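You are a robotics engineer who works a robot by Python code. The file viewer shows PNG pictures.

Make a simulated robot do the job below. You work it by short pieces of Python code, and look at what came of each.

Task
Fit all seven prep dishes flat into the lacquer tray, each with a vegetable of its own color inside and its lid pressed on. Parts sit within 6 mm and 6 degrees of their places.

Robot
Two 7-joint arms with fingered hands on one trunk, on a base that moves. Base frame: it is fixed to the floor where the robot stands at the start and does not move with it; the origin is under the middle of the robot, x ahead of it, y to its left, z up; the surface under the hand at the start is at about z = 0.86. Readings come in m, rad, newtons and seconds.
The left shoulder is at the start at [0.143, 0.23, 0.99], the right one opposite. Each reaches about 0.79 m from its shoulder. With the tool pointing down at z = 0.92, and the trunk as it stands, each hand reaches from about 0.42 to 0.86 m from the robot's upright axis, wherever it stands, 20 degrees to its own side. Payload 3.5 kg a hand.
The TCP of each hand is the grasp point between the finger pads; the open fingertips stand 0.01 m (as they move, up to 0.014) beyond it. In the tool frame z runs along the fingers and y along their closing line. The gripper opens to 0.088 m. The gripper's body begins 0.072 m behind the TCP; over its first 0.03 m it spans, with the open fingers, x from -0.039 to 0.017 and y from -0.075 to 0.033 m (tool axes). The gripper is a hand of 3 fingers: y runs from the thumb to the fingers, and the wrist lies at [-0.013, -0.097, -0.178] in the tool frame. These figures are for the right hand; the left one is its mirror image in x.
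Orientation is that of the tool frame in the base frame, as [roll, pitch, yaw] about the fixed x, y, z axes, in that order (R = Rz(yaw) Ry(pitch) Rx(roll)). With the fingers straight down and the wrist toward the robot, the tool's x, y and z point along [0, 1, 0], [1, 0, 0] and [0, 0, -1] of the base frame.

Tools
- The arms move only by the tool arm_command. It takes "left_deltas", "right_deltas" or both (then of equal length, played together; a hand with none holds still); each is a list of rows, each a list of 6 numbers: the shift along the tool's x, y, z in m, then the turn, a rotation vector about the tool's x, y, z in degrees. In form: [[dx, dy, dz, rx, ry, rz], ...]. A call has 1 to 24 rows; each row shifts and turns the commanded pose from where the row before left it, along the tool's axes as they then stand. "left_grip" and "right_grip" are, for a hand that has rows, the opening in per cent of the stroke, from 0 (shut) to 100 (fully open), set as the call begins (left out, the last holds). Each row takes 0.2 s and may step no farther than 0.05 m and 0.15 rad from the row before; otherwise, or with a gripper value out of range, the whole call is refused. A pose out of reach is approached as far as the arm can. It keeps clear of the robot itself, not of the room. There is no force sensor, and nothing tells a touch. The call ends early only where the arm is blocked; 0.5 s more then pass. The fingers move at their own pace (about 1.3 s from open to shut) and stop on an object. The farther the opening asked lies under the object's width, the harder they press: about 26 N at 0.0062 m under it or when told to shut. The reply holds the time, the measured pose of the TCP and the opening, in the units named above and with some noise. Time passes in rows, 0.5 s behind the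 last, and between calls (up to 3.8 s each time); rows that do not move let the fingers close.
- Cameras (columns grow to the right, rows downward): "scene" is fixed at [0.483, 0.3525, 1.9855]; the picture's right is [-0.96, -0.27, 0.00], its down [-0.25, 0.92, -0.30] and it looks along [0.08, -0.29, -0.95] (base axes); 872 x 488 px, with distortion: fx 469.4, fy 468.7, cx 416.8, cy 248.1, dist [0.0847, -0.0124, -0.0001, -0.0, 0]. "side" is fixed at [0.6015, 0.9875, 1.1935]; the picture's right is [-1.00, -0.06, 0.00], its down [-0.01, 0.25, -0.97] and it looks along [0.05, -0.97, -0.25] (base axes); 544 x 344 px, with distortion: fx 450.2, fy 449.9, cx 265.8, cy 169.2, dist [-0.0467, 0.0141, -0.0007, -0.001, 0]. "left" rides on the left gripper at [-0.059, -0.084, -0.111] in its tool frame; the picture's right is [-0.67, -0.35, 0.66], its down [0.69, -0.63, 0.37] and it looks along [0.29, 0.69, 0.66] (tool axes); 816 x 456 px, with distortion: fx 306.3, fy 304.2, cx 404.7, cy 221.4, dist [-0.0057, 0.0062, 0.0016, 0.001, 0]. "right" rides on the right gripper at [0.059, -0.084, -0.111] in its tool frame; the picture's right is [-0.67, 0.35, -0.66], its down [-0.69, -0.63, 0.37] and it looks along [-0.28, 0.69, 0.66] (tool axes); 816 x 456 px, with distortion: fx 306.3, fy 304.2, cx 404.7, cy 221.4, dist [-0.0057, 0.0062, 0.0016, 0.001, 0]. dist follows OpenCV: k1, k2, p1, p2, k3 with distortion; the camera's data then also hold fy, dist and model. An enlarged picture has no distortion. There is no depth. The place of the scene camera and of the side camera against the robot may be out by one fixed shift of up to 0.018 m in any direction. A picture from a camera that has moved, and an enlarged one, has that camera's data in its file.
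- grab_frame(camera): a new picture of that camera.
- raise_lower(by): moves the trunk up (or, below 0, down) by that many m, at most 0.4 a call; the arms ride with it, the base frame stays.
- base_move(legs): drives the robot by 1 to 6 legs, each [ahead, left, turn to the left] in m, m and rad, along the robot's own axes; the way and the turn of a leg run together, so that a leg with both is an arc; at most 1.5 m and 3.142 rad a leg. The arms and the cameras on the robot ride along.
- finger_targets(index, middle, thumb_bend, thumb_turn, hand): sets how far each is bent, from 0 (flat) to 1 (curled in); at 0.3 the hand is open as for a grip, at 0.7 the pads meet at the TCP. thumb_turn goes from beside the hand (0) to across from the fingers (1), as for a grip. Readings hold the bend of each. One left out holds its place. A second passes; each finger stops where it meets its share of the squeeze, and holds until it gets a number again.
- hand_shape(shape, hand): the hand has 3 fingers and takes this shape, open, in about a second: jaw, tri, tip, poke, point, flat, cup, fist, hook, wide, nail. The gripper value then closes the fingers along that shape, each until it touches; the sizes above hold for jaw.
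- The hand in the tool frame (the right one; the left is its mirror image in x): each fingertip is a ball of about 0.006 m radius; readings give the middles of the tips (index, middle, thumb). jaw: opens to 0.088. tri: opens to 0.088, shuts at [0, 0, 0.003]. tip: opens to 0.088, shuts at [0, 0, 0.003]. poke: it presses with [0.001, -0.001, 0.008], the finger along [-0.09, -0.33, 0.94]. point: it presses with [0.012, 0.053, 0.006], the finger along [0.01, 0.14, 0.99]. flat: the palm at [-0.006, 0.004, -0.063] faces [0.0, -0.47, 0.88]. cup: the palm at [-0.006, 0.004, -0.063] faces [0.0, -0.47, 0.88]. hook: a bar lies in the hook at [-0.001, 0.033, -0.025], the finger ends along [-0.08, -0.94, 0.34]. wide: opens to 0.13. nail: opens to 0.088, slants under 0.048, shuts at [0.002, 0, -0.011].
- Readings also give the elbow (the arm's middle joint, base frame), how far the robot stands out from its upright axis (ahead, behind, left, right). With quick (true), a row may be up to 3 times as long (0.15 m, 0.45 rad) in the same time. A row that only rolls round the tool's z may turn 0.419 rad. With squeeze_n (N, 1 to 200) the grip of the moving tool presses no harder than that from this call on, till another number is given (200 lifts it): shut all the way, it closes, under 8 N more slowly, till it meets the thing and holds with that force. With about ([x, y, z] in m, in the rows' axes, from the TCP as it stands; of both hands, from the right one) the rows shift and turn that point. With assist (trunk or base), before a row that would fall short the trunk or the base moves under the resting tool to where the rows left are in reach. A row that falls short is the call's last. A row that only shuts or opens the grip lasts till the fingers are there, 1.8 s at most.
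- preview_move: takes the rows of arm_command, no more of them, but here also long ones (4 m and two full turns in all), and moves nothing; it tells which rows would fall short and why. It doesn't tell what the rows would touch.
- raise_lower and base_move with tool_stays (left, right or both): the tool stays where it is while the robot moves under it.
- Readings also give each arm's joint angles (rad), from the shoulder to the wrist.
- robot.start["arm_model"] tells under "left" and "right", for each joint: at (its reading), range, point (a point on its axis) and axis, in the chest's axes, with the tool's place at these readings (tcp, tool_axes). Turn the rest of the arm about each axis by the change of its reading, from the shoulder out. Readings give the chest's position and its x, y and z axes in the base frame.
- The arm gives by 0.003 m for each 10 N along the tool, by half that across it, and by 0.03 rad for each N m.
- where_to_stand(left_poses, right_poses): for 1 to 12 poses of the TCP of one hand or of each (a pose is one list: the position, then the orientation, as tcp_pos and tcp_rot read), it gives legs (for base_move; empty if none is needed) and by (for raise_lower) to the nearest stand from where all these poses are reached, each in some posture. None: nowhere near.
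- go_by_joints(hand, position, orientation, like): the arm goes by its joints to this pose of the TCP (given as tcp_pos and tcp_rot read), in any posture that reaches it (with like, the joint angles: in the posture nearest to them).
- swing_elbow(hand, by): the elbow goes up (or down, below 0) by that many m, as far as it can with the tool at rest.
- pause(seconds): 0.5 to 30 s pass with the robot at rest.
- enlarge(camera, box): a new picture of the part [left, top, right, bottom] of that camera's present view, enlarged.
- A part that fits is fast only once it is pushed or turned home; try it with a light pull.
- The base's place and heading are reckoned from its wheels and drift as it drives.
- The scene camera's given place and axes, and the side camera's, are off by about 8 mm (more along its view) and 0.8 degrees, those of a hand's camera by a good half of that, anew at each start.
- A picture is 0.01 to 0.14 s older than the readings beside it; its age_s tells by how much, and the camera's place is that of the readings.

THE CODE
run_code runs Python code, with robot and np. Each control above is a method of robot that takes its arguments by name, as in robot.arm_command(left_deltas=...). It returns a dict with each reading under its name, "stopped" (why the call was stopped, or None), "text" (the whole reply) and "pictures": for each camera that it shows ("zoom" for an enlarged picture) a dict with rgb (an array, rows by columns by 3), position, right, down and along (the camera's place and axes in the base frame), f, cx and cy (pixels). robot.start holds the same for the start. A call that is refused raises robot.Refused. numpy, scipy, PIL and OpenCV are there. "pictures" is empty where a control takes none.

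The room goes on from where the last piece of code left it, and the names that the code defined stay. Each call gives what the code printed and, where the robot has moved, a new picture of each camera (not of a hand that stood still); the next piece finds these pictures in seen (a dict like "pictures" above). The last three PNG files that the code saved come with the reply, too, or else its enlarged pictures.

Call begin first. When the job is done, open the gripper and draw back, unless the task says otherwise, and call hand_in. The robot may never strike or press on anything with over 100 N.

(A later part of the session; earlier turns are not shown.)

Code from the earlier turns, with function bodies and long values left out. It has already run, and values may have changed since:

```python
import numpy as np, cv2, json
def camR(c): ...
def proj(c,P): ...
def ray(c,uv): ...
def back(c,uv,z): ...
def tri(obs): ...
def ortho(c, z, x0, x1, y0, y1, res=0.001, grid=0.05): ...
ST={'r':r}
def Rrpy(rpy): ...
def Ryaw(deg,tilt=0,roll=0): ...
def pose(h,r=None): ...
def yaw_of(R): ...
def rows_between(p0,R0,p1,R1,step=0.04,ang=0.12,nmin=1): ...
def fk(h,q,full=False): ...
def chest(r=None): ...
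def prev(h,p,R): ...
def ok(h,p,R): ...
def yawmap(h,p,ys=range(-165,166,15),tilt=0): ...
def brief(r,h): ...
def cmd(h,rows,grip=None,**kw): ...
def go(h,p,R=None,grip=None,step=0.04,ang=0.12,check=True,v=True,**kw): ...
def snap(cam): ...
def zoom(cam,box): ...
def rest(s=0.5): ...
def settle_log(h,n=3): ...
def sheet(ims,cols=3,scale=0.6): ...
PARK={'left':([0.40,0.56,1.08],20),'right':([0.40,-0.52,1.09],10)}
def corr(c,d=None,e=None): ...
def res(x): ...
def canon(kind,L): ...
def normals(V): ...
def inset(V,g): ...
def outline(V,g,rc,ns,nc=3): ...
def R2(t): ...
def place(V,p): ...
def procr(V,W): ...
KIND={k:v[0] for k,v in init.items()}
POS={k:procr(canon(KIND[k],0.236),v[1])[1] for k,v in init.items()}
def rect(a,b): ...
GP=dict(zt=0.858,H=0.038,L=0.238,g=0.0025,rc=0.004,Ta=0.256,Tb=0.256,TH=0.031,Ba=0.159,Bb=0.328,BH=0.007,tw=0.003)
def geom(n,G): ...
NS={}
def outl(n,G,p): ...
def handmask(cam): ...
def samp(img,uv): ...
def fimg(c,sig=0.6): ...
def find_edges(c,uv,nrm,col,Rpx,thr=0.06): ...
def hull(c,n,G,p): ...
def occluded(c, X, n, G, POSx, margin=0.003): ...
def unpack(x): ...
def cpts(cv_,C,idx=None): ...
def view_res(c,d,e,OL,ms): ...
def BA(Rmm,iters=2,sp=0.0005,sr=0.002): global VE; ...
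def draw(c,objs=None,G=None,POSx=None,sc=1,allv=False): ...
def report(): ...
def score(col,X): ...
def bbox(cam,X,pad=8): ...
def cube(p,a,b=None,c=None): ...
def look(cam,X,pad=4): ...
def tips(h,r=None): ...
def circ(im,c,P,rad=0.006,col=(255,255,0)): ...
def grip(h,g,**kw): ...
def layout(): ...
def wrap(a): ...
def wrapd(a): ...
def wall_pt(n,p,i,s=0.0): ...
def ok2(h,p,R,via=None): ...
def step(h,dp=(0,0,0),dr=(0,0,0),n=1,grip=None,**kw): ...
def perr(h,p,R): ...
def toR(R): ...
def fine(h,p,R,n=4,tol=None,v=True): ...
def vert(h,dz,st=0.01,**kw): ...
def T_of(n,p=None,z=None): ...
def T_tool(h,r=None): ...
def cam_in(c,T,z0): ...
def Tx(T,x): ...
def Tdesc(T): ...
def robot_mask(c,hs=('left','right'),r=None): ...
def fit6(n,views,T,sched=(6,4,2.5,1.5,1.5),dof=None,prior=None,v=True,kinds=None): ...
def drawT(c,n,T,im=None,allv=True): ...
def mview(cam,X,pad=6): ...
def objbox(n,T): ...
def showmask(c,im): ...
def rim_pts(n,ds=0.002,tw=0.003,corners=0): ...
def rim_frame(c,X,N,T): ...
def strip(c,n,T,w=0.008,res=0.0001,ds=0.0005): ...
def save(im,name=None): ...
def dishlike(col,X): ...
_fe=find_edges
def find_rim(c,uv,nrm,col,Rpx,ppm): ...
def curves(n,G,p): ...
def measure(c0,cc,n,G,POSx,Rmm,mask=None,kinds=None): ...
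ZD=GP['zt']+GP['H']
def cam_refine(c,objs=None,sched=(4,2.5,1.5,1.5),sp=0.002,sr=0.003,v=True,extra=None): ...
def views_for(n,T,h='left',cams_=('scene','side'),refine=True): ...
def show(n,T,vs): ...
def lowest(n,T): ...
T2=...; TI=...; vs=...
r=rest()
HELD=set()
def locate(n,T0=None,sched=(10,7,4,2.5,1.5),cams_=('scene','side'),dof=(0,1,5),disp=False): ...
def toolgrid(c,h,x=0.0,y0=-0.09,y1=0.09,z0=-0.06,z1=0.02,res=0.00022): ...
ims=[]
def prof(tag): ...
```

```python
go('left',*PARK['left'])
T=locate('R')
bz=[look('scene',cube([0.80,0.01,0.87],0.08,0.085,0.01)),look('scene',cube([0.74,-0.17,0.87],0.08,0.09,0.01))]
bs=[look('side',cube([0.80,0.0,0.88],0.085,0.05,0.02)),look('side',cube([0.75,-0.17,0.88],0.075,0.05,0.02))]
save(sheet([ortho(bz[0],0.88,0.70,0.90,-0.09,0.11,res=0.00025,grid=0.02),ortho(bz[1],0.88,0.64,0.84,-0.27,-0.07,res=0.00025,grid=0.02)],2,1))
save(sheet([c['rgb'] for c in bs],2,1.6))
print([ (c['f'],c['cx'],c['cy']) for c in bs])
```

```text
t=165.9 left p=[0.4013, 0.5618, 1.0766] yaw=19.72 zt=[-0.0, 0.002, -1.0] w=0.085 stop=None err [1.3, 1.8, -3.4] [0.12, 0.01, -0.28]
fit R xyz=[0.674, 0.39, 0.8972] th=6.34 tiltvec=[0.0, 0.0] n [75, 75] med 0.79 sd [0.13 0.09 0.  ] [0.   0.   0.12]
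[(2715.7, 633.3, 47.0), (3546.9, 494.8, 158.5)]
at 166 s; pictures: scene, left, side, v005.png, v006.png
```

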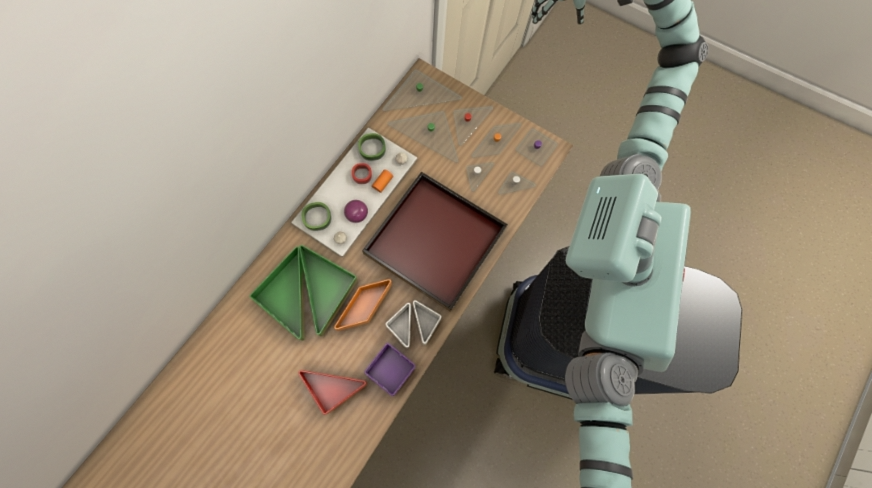

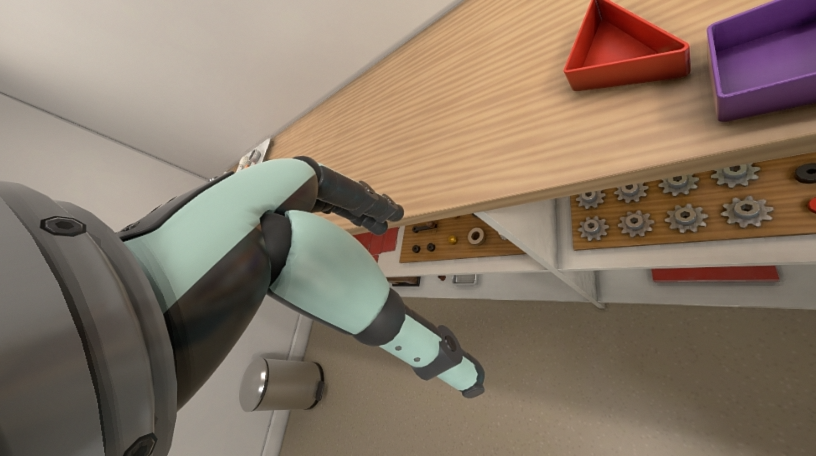

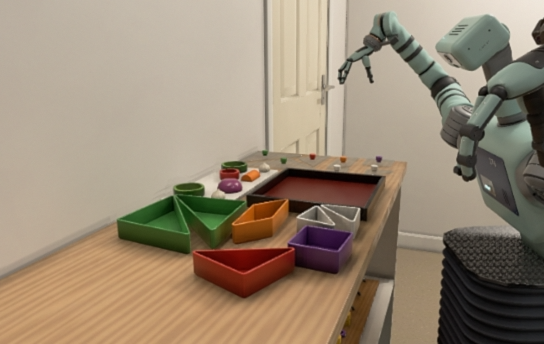

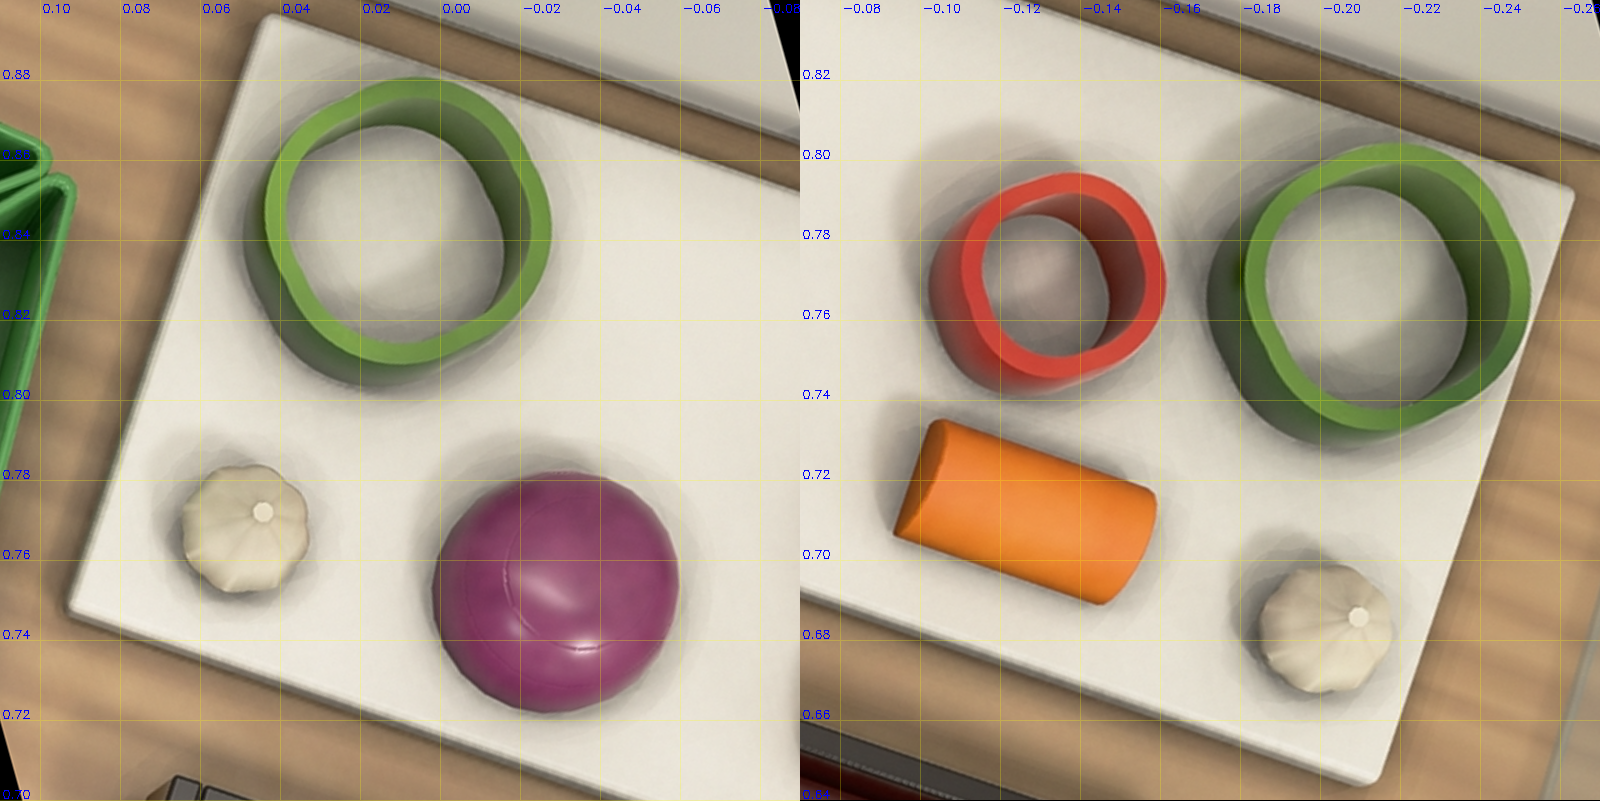

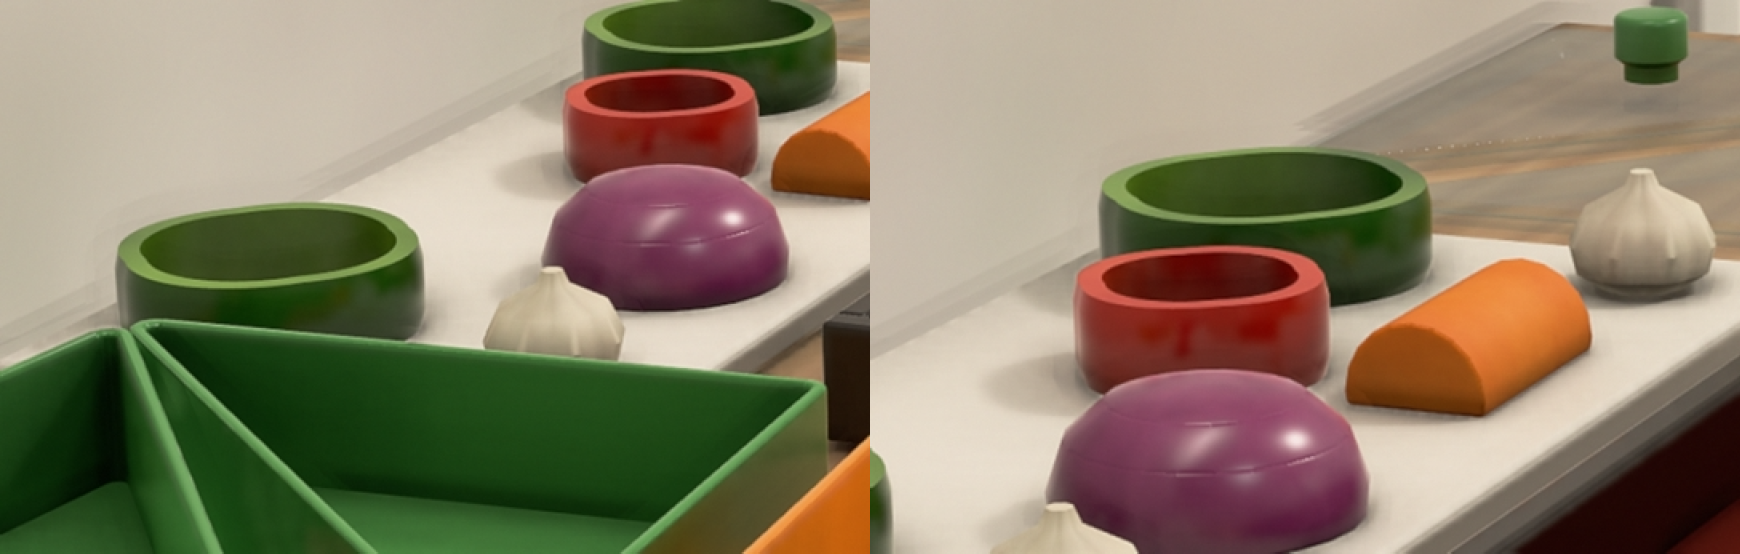

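```python
VEG={'ringL':[0.842,0.0108],'garL':[0.768,0.0485],'onion':[0.754,-0.0318],'ringRed':[0.769,-0.132],'ringR':[0.7659,-0.2124],'carrot':[0.7138,-0.130],'garR':[0.683,-0.2015]}
LIDZ={}
ims=[]
for k,a in (('kW1',0.065),('kW2',0.065),('kP',0.065),('kO',0.085)):
    p=POS[k]; c=look('scene',cube([p[0],p[1],0.868],a,a,0.005)); LIDZ[k]=c
    ims.append(ortho(c,0.866,p[0]-0.08,p[0]+0.08,p[1]-0.08,p[1]+0.08,res=0.0002,grid=0.02))
save(sheet(ims,2,1))
c1=look('side',cube([0.37,-0.28,0.872],0.06,0.02,0.012)); c2=look('side',cube([0.35,-0.33,0.868],0.03,0.02,0.008))
save(sheet([c1['rgb'],c2['rgb']],2,1.6)); print(c1['f'],c2['f'])
```

```text
4573.0 6843.4
at 166 s; pictures: v007.png, v008.png
```

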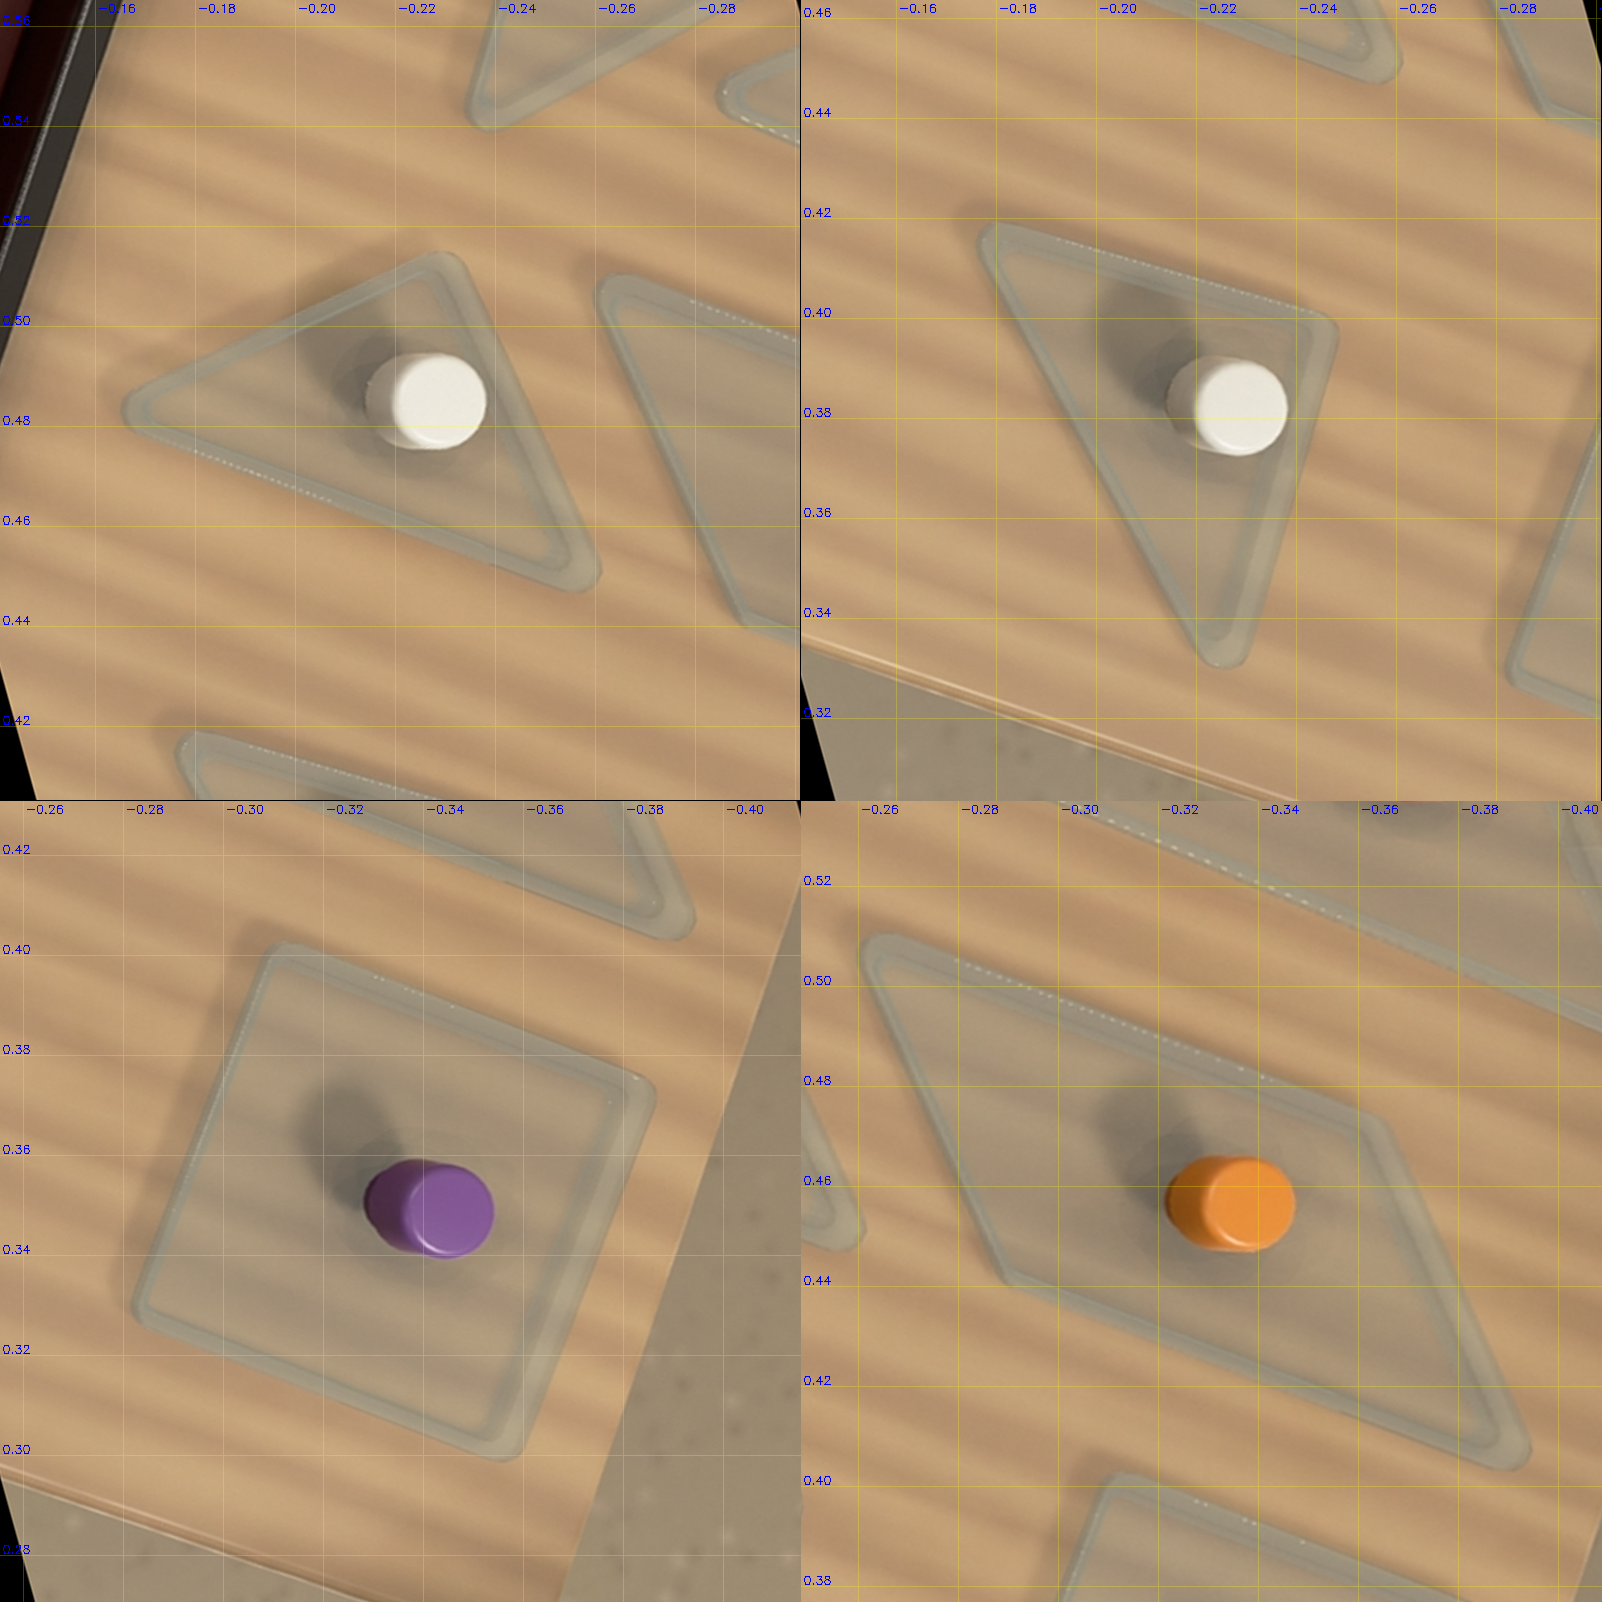

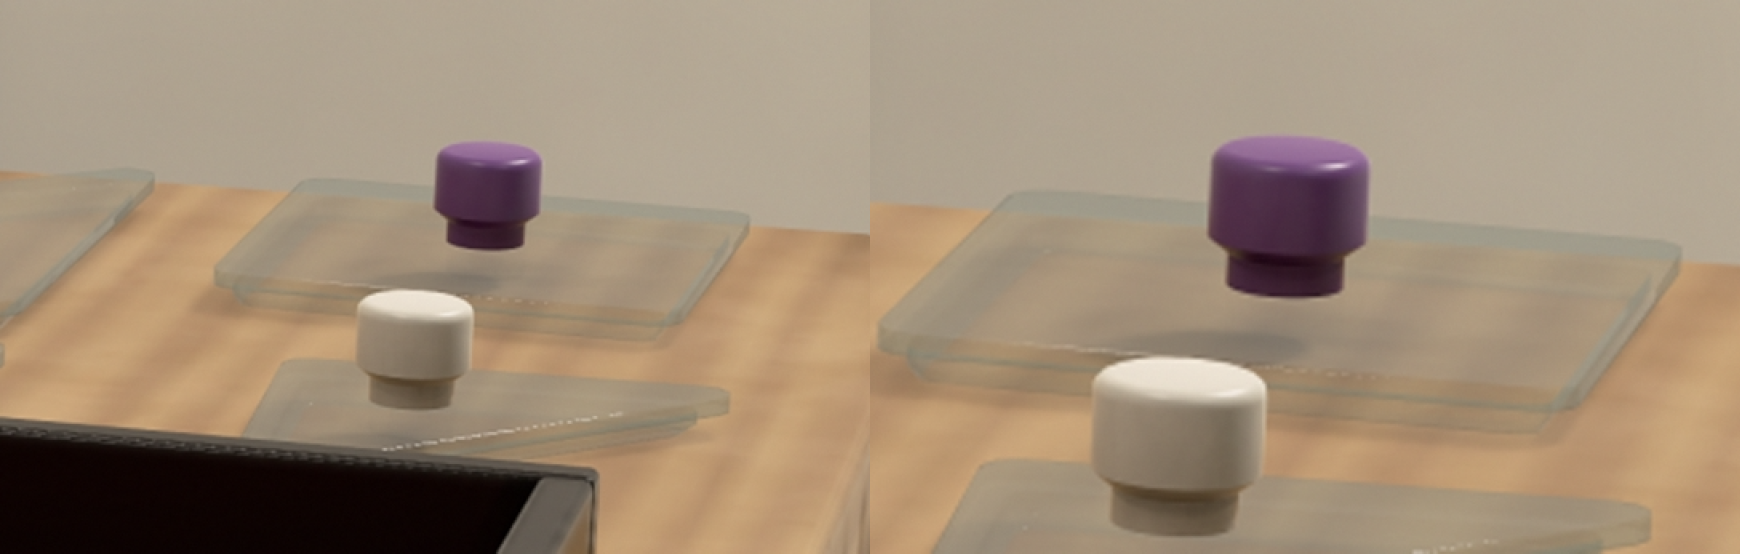

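```python
ZT=0.858; HD=ZD-ZT; print('dish height',HD)
GP.update(lg=0.0006,lz=0.8653,lt=0.0033)
KINDL={'l'+n:k for n,k in KIND.items()}
def incen(n):
    k=KIND[n[-2:] if n[-1] in'12' else n[-1]]
    if k in('Q','Pm','P'): return np.zeros(2)
    c={'L':1,'M':2**-.5,'S':.5}[k]*GP['L']; return np.array([0,c*((2**.5-1)/2-1/6)])
_curves2=curves
def curves(n,G,p):
    if n[0]!='l': return _curves2(n,G,p)
    V=canon(KINDL[n],G['L']); P,N=outline(V,G['lg'],G['rc'],NS[n[1:]],3); P,N=place(P,p),N@R2(p[2]).T
    a=np.arange(24)*np.pi/12; Nk=np.c_[np.cos(a),np.sin(a)]; Pk=place(incen(n)+G['kr']*Nk,p); Nk=Nk@R2(p[2]).T; z=G['lz']
    return [('to',P,N,z,0.0005,1,'lid',0.8),('bo',P,N,z-G['lt'],-0.0003,-1,'lid',0.6),('kt',Pk,Nk,z+0.017,0.002,1,n[1],1.0),('kb',Pk,Nk,z+0.0048,-0.002,-1,n[1],0.3)]
_score2=score
def score(col,X):
    if col=='lid':
        R,G,B=X[...,0],X[...,1],X[...,2]; s=R+G+B+20; return -(R-G)/s*8
    return _score2(col,X)
def find_edges(c,uv,nrm,col,Rpx,thr=0.06):
    if col!='lid': return _fe(c,uv,nrm,col,Rpx,thr)
    t=np.arange(-np.ceil(Rpx)-5,np.ceil(Rpx)+5.01,0.5); tg=np.c_[-nrm[:,1],nrm[:,0]]; img=fimg(c)
    X=np.clip(sum(samp(img,uv[:,None]+nrm[:,None]*t[None,:,None]+k*tg[:,None]) for k in(-6,-4,-2,0,2,4,6))/7,0,255)
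    from scipy.ndimage import gaussian_filter1d
    # the clear lid pulls any background toward grey: chroma is larger outside
    C=X/(X.sum(-1,keepdims=True)+20); grey=np.array([0.31,0.335,0.315]); S=np.linalg.norm(C-grey,axis=2)
    g=gaussian_filter1d(S,2.0,axis=1,order=1); w=np.where(np.abs(t)<=Rpx,1-0.3*np.abs(t)/Rpx,0)
    j=np.clip(np.argmax(g*w,1),4,len(t)-5); I=np.arange(len(uv)); kk=j[:,None]+np.arange(-3,4)[None]
    hh=np.clip(g[I[:,None],kk]-0.6*g[I,j][:,None],0,None); off=(hh*t[kk]).sum(1)/(hh.sum(1)+1e-12)
    return off,(g[I,j]>0.0015)&(np.abs(t[j])<Rpx)
_geom=geom
def geom(n,G):
    if n[0]=='l': return canon(KINDL[n],G['L']),G['lg'],G['rc'],G['lz']-G['lt'],G['lz']
    return _geom(n,G)
def objbox(n,T):
    k=KINDL[n] if n[0]=='l' else KIND[n]; V=inset(canon(k,GP['L']),0.001); X=np.vstack([np.c_[V,np.full(len(V),z)] for z in((0.005,-0.0073) if n[0]=='l' else (0,-HD))]); return X@T[:3,:3].T+T[:3,3]
LID={}
th0={'G1':-153,'G2':163,'R':-115,'O':-109,'P':-20,'W1':-110,'W2':-151}
ims=[]
for n,t0 in th0.items():
    l='l'+n; t0=np.radians(t0); p=np.r_[POS['k'+n][:2]-R2(t0)@incen(l),t0]; T=T_of(l,p,GP['lz'])
    vs=[mview('scene',objbox(l,T),8)]
    T=fit6(l,vs,T,sched=(8,5,3,2,1.5),dof=[0,1,5]); LID[l]=T
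    kp=T[:3,:3]@np.r_[incen(l),0]+T[:3,3]; ms=measure(vs[0],cam_in(vs[0],T,GP['lz']),l,GP,{l:np.zeros(3)},2)
    print('   knob diff',np.round((kp[:2]-POS['k'+n][:2])*1000,2),{m['kind']:round(float(np.median(m['off']*m['mm'])),2) for m in ms})
    ims.append(drawT(vs[0],l,T,allv=False))
save(sheet(ims,3,0.68))
```

```text
dish height 0.03923008518826088
fit lG1 xyz=[0.691, -0.4136, 0.8653] th=-154.68 tiltvec=[0.0, 0.0] n [128] med 0.21 sd [0.11 0.1  0.  ] [0.   0.   0.09]
   knob diff [ 0.07 -0.23] {'to': 0.0, 'bo': -0.1, 'kt': -0.21, 'kb': 0.38}
fit lG2 xyz=[0.6356, -0.3029, 0.8653] th=163.73 tiltvec=[0.0, 0.0] n [128] med 0.15 sd [0.11 0.09 0.  ] [0.   0.   0.09]
   knob diff [-0.28 -0.14] {'to': -0.0, 'bo': -0.09, 'kt': -0.1, 'kb': 0.27}
fit lR xyz=[0.5398, -0.3641, 0.8653] th=-112.72 tiltvec=[0.0, 0.0] n [99] med 0.17 sd [0.11 0.13 0.  ] [0.   0.   0.16]
   knob diff [-0.17  0.09] {'to': -0.04, 'bo': -0.1, 'kt': -0.03, 'kb': 0.21}
fit lO xyz=[0.4568, -0.3284, 0.8653] th=-110.74 tiltvec=[0.0, 0.0] n [102] med 0.28 sd [0.11 0.13 0.  ] [0.   0.   0.13]
   knob diff [-0.22  0.08] {'to': -0.07, 'bo': -0.15, 'kt': 0.01, 'kb': 0.26}
fit lP xyz=[0.3506, -0.3355, 0.8653] th=-21.01 tiltvec=[0.0, 0.0] n [92] med 0.17 sd [0.11 0.12 0.  ] [0.   0.   0.26]
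   knob diff [-0.2  -0.02] {'to': -0.04, 'bo': -0.11, 'kt': -0.03, 'kb': 0.28}
fit lW1 xyz=[0.4807, -0.2191, 0.8653] th=-110.33 tiltvec=[0.0, 0.0] n [68] med 0.43 sd [0.12 0.14 0.  ] [0.   0.   0.28]
   knob diff [-0.09  0.15] {'to': -0.18, 'bo': -0.19, 'kt': 0.07}
fit lW2 xyz=[0.3812, -0.2166, 0.8653] th=-151.10 tiltvec=[0.0, 0.0] n [68] med 0.49 sd [0.12 0.12 0.  ] [0.   0.   0.27]
   knob diff [-0.06  0.15] {'to': -0.15, 'bo': -0.26, 'kt': 0.05}
at 166 s; pictures: v009.png
```

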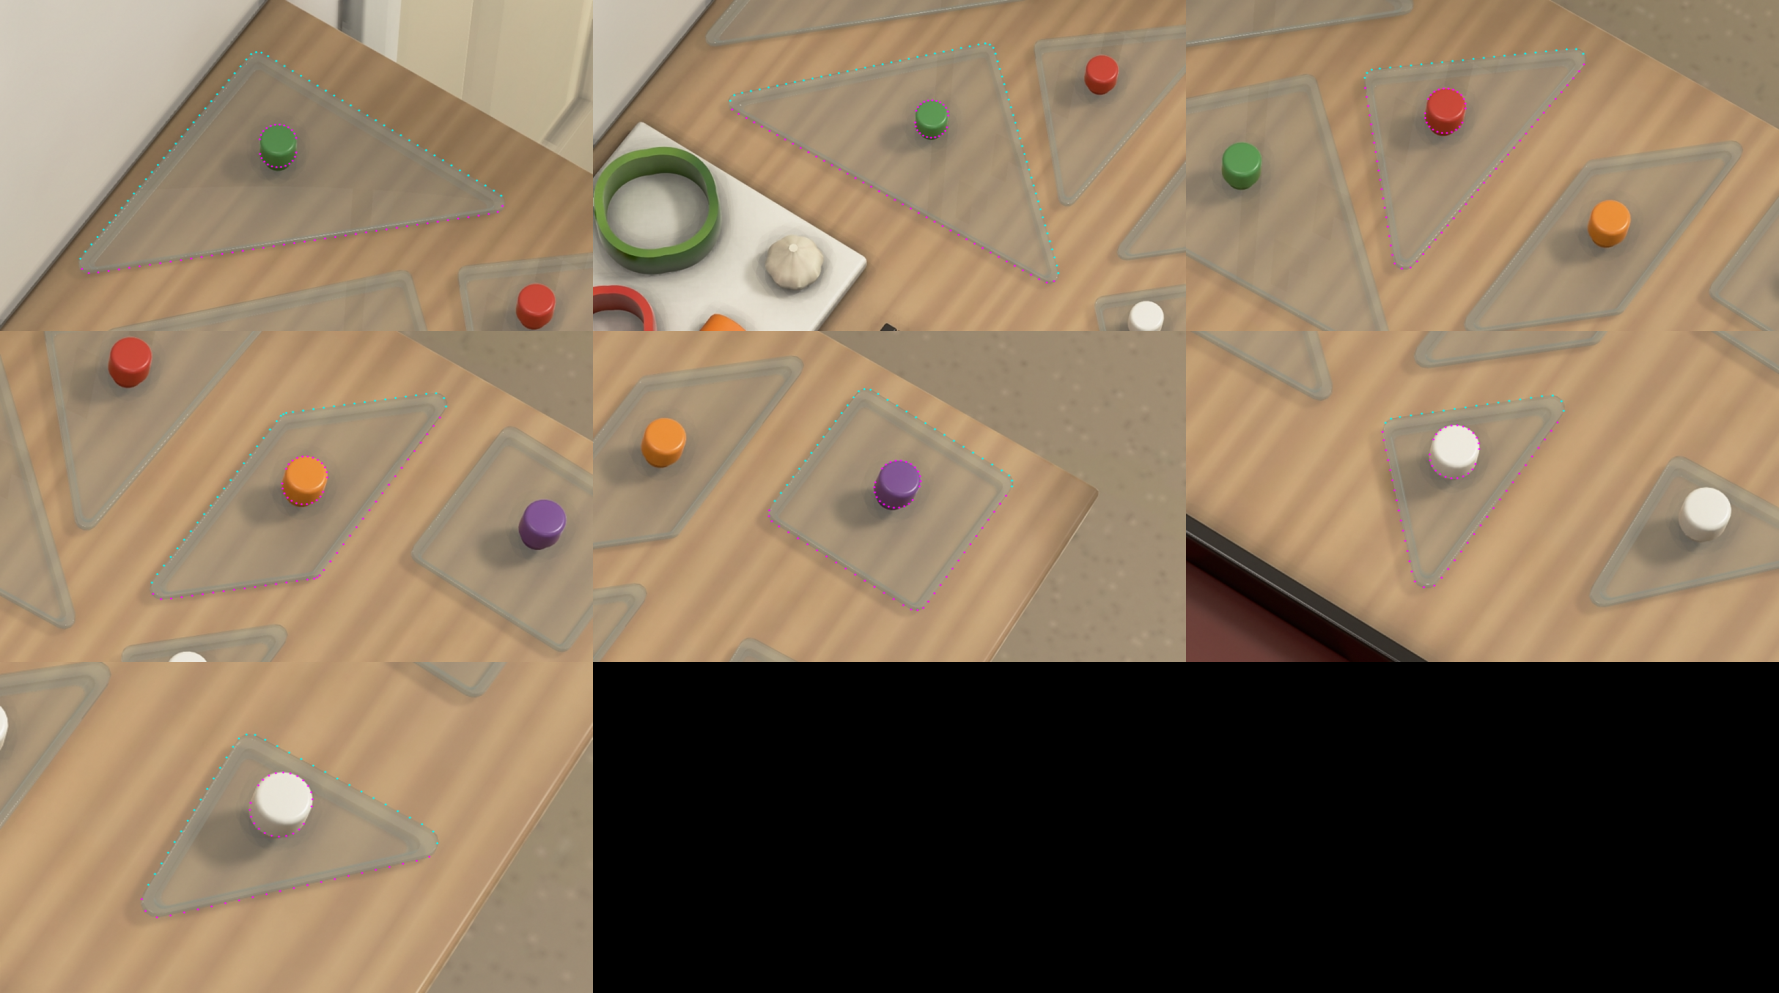

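```python
OFF={'left':np.eye(4),'right':np.eye(4)}  # odometry -> calibrated world
def pose(h,r=None):
    r=r or ST['r']; O=OFF[h]; return O[:3,:3]@np.array(r[h+'_tcp_pos'],float)+O[:3,3],O[:3,:3]@Rrpy(r[h+'_tcp_rot'])
def chest(r=None):
    r=r or ST['r']; O=OFF['left']; return O[:3,:3]@np.array(r['chest position'])+O[:3,3],O[:3,:3]@np.array(r['chest axes']).T
def _w(c,cam):
    c=dict(c); c['cam']=cam
    if cam in OFF:
        O=OFF[cam]; c['position']=O[:3,:3]@c['position']+O[:3,3]
        for k in('right','down','along'): c[k]=O[:3,:3]@c[k]
    return c
def snap(cam): return _w(robot.grab_frame(camera=cam)['pictures'][cam],cam)
def zoom(cam,box): return _w(robot.enlarge(camera=cam,box=[int(round(b)) for b in box])['pictures']['zoom'],cam)
r=robot.base_move(legs=[[0,0,float(np.radians(-18.6))]]); ST['r']=r; print(r['text'])
```

```text
time_s: 167.2
left_tcp_pos: [0.5595, 0.4041, 1.0776]
left_tcp_rot: [3.139, -0.007, 1.594]
left_gripper_width: 0.085
left_shape: jaw
left_bend: [0.31, 0.3, 0.32, 0.97]
left_fingertips: [[-0.0053, 0.048, 0.0027], [0.0093, 0.0499, 0.0025], [-0.0003, -0.0499, 0.0011]]
left_joint angles: [2.436, 2.206, -1.278, 1.662, 2.351, -2.187, 1.056]
left_elbow: [0.2702, 0.4655, 1.0486]
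right_tcp_pos: [0.212, -0.6214, 1.0929]
right_tcp_rot: [-3.136, 0.001, 1.427]
right_gripper_width: 0.0876
right_shape: jaw
right_bend: [0.3, 0.3, 0.3, 0.97]
right_fingertips: [[0.0046, 0.0493, 0.0014], [-0.0085, 0.0496, 0.0029], [0.0005, -0.0496, 0.001]]
right_joint angles: [2.208, 2.183, -1.079, 1.567, 2.688, -2.138, 0.607]
right_elbow: [-0.0659, -0.528, 1.0613]
trunk travel left (down, up): [-0.075, 0.38]
robot x, y, heading: [0.0026, 0.0011, -0.33]
stands out: [0.465, 0.265, 0.602, 0.611]
chest position: [0.0802, -0.0262, 0.9764]
chest axes: [[0.8803, -0.2951, -0.3715], [0.3183, 0.948, 0.0011], [0.3519, -0.1192, 0.9284]]
at 167 s; pictures: scene, right, left, side
```

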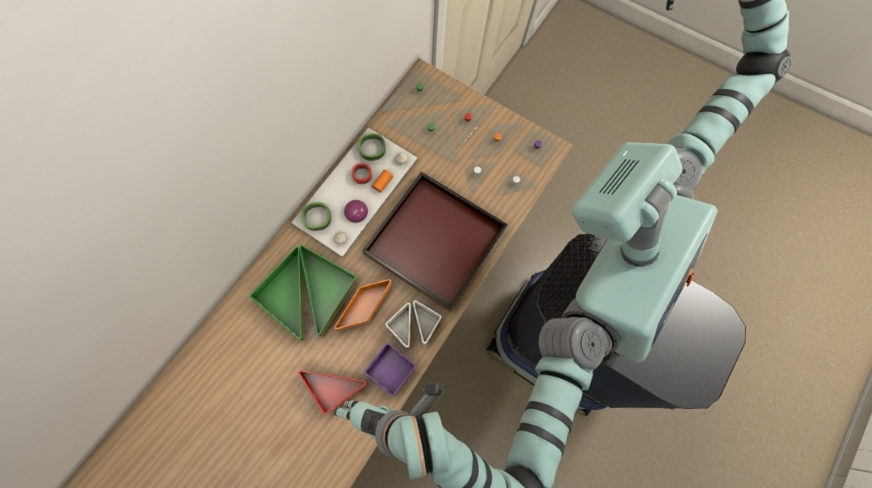

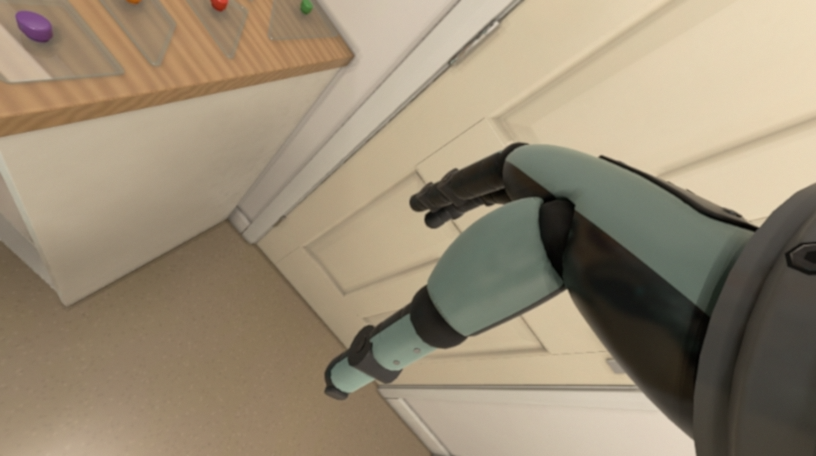

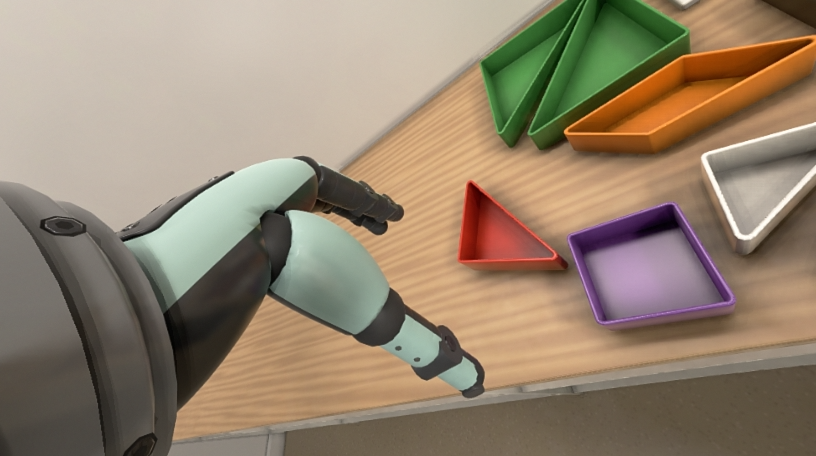

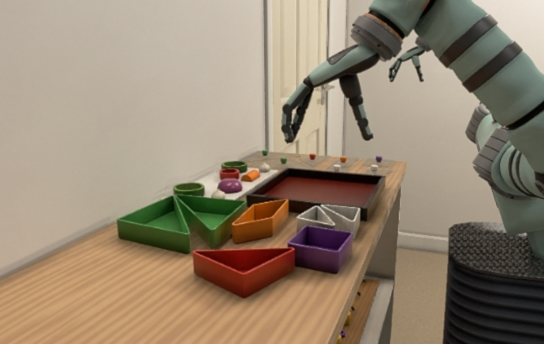

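```python
def register(h,views,apply=True):
    A=[];B=[];rots=[]
    for p,y in views:
        go(h,p,y,v=False); rest(); c=mview(h,None); o=cam_refine(c,objs=[n for n in POS if n not in HELD],sched=(10,7,4,2.5,1.5),sp=0.008,sr=0.01)
        A.append(pose(h)[0]); B.append(pose(h)[0]+o['dtcp']); rots.append(o['drot'])
    A=np.array(A);B=np.array(B); rz=np.mean(rots,0)[2]
    O=np.eye(4); O[:2,:2]=R2(rz); O[:3,3]=B.mean(0)-O[:3,:3]@A.mean(0)
    print('yaw',np.degrees(rz).round(2),'shift',np.round((B-A).mean(0)*1000,1),'resid',np.round((B-A@O[:3,:3].T-O[:3,3])*1000,1).tolist())
    if apply: OFF[h]=O@OFF[h]
register('left',[([0.62,0.36,0.98],-20),([0.62,0.22,0.98],-40),([0.68,0.14,0.98],0),([0.70,0.0,0.98],-30),([0.68,-0.12,0.98],-45)])
for k,p in VEG.items(): print(k,yawmap('left',[*p,0.882],range(-120,91,15)))
def kpos(n,p=None): return place(incen(n),POS[n] if p is None else p)
for n in KIND: print(n,np.round(kpos(n),3),yawmap('left',[*kpos(n),0.89],range(-135,106,15)))
```

```text
cam left n 410 med 0.48 true-minus-read at TCP (mm) [ 0.6 -2.  -0. ] rot [0.15 0.2  0.03] sd [0.3 0.3 0.2 0.9 1.1 1. ]
cam left n 316 med 0.20 true-minus-read at TCP (mm) [ 1.2 -1.4  0.6] rot [-0.22  0.05 -0.23] sd [0.4 0.3 0.2 1.2 1.4 0.9]
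cam left n 268 med 0.36 true-minus-read at TCP (mm) [ 0.4 -0.7 -0.3] rot [-0.04 -0.17 -0.09] sd [0.4 0.3 0.2 1.1 1.4 0.6]
cam left n 190 med 0.35 true-minus-read at TCP (mm) [ 0.8 -0.3 -0.3] rot [-0.04 -0.04 -0.01] sd [0.4 0.4 0.2 1.3 1.3 0.6]
cam left n 144 med 0.22 true-minus-read at TCP (mm) [ 0.1 -1.4  0.1] rot [ 0.04 -0.14 -0.02] sd [0.9 0.5 0.5 2.  2.6 1.1]
yaw -0.06 shift [ 0.6 -1.2  0. ] resid [[-0.2, -0.9, -0.0], [0.4, -0.3, 0.6], [-0.2, 0.4, -0.3], [0.3, 0.9, -0.3], [-0.3, -0.2, 0.0]]
ringL [-45, -30, -15, 0, 15, 30]
garL [-90, -75, -60, -45, -30, -15, 0, 15, 30, 45, 60, 75, 90]
onion [-90, -75, -60, -45, -30, -15, 0, 15, 30, 45, 60, 75]
ringRed [-75, -60, -45, -30, -15, 0, 15, 30]
ringR [-45, -30, -15]
carrot [-105, -90, -75, -60, -45, -30, -15, 0, 15, 30, 45, 60]
garR [-105, -90, -75, -60, -45, -30, -15, 0, 15, 30, 45]
G1 [0.857 0.22 ] [-30, -15, 0, 15, 30, 45, 60]
G2 [0.755 0.169] [-90, -75, -60, -45, -30, -15, 0, 15, 30, 45, 60, 75, 90, 105]
R [0.673 0.397] [-75, -60, -45, -30, -15, 0, 15, 30, 45, 60, 75, 90, 105]
O [0.662 0.193] [-105, -90, -75, -60, -45, -30, -15, 0, 15, 30, 45, 60, 75, 90]
P [0.56  0.316] [-90, -75, -60, -45, -30, -15, 0, 15, 30, 45, 60]
W1 [0.567 0.216] [-105, -90, -75, -60, -45, -30, -15, 0, 15, 30, 45, 60]
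W2 [0.507 0.188] [-105, -90, -75, -60, -45, -30, -15, 0, 15, 30, 45]
at 177 s; pictures: scene, left, side
```

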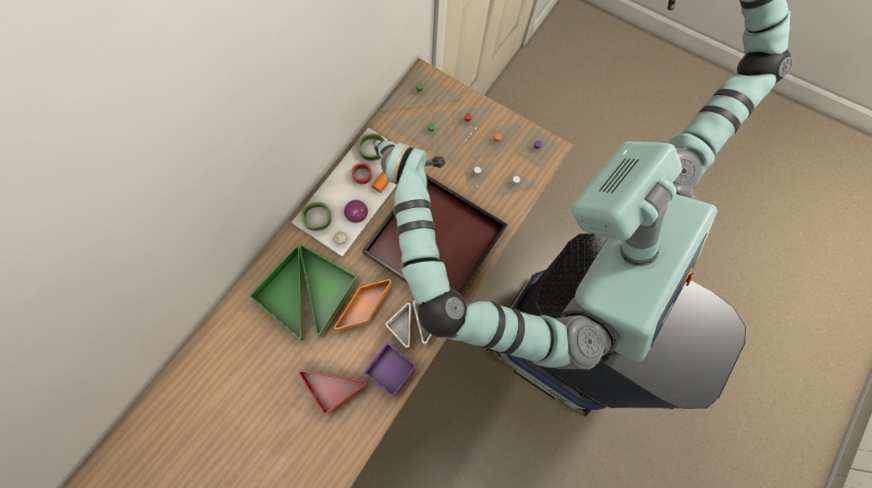

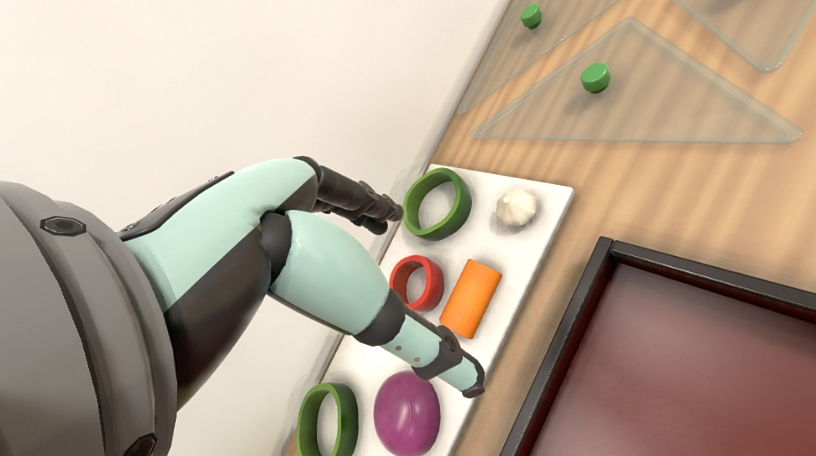

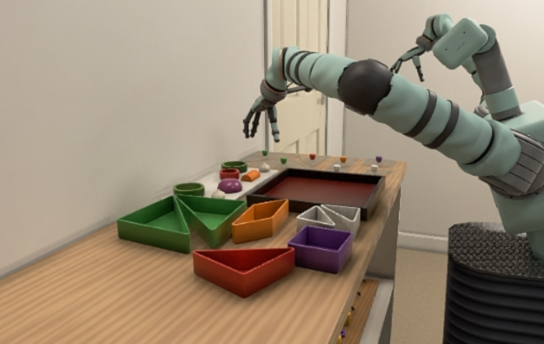

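```python
def shape(h,s): ST['r']=robot.hand_shape(shape=s,hand=h); return ST['r']
def ring3(im,c,P,rad,col=(0,255,255),n=48):
    a=np.arange(n)*2*np.pi/n; X=np.array(P)+rad*np.c_[np.cos(a),np.sin(a),0*a]
    for u,v in proj(c,X): cv2.circle(im,(int(u*16),int(v*16)),14,col,-1,cv2.LINE_AA,4)
    return im
def crop(im,c,P,w=220,h=150,sc=2):
    u,v=proj(c,np.array(P)); u=int(np.clip(u,w,im.shape[1]-w)); v=int(np.clip(v,h,im.shape[0]-h))
    return cv2.resize(im[v-h:v+h,u-w:u+w],None,fx=sc,fy=sc,interpolation=cv2.INTER_CUBIC)
go('left',[0.70,-0.02,0.98],-30); shape('left','tip')
go('left',[*VEG['onion'],0.93],-30); r=grip('left',88); fine('left',[*VEG['onion'],0.915],-30,3); r=rest(); print(r['left_fingertips'],r['left_gripper_width'])
c=cam_refine(mview('left',None),objs=[n for n in POS],sp=0.001,sr=0.002)
im=draw(c,['B','T']); ZB=0.868
ring3(im,c,[*VEG['onion'],ZB],0.0305); ring3(im,c,[*VEG['ringRed'],0.889],0.0255); ring3(im,c,[*VEG['ringR'],0.889],0.0357); ring3(im,c,[*VEG['garR'],0.879],0.016); ring3(im,c,[*VEG['ringL'],0.889],0.0357)
save(cv2.resize(im,None,fx=2,fy=2,interpolation=cv2.INTER_CUBIC))
c2=look('side',cube(pose('left')[0]-[0,0,0.01],0.07,0.001,0.04)); save(circ(c2['rgb'].copy(),c2,tips('left')))
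```

```text
t=178.4 left p=[0.6981, -0.0205, 0.9786] yaw=-29.96 zt=[-0.007, -0.004, -1.0] w=0.0851 stop=None err [-1.9, -0.5, -1.4] [-0.22, 0.43, 0.04]
t=180.2 left p=[0.7543, -0.0321, 0.9285] yaw=-30.13 zt=[0.001, 0.003, -1.0] w=0.0881 stop=None err [0.3, -0.3, -1.5] [0.17, -0.06, -0.13]
fine left [0.754, -0.0318, 0.915] err [0.4 0.5 1.1] [ 0.13 -0.12 -0.13]
[[-0.0001, 0.0429, 0.0037], [0.008, -0.0027, -0.0404], [0.0001, -0.0461, 0.0023]] 0.0747
cam left n 81 med 0.28 true-minus-read at TCP (mm) [-0.3  1.4 -0.3] rot [0.03 0.04 0.07] sd [0.4 0.5 0.3 1.5 1.7 0.7]
at 183 s; pictures: scene, left, side, v010.png, v011.png
```

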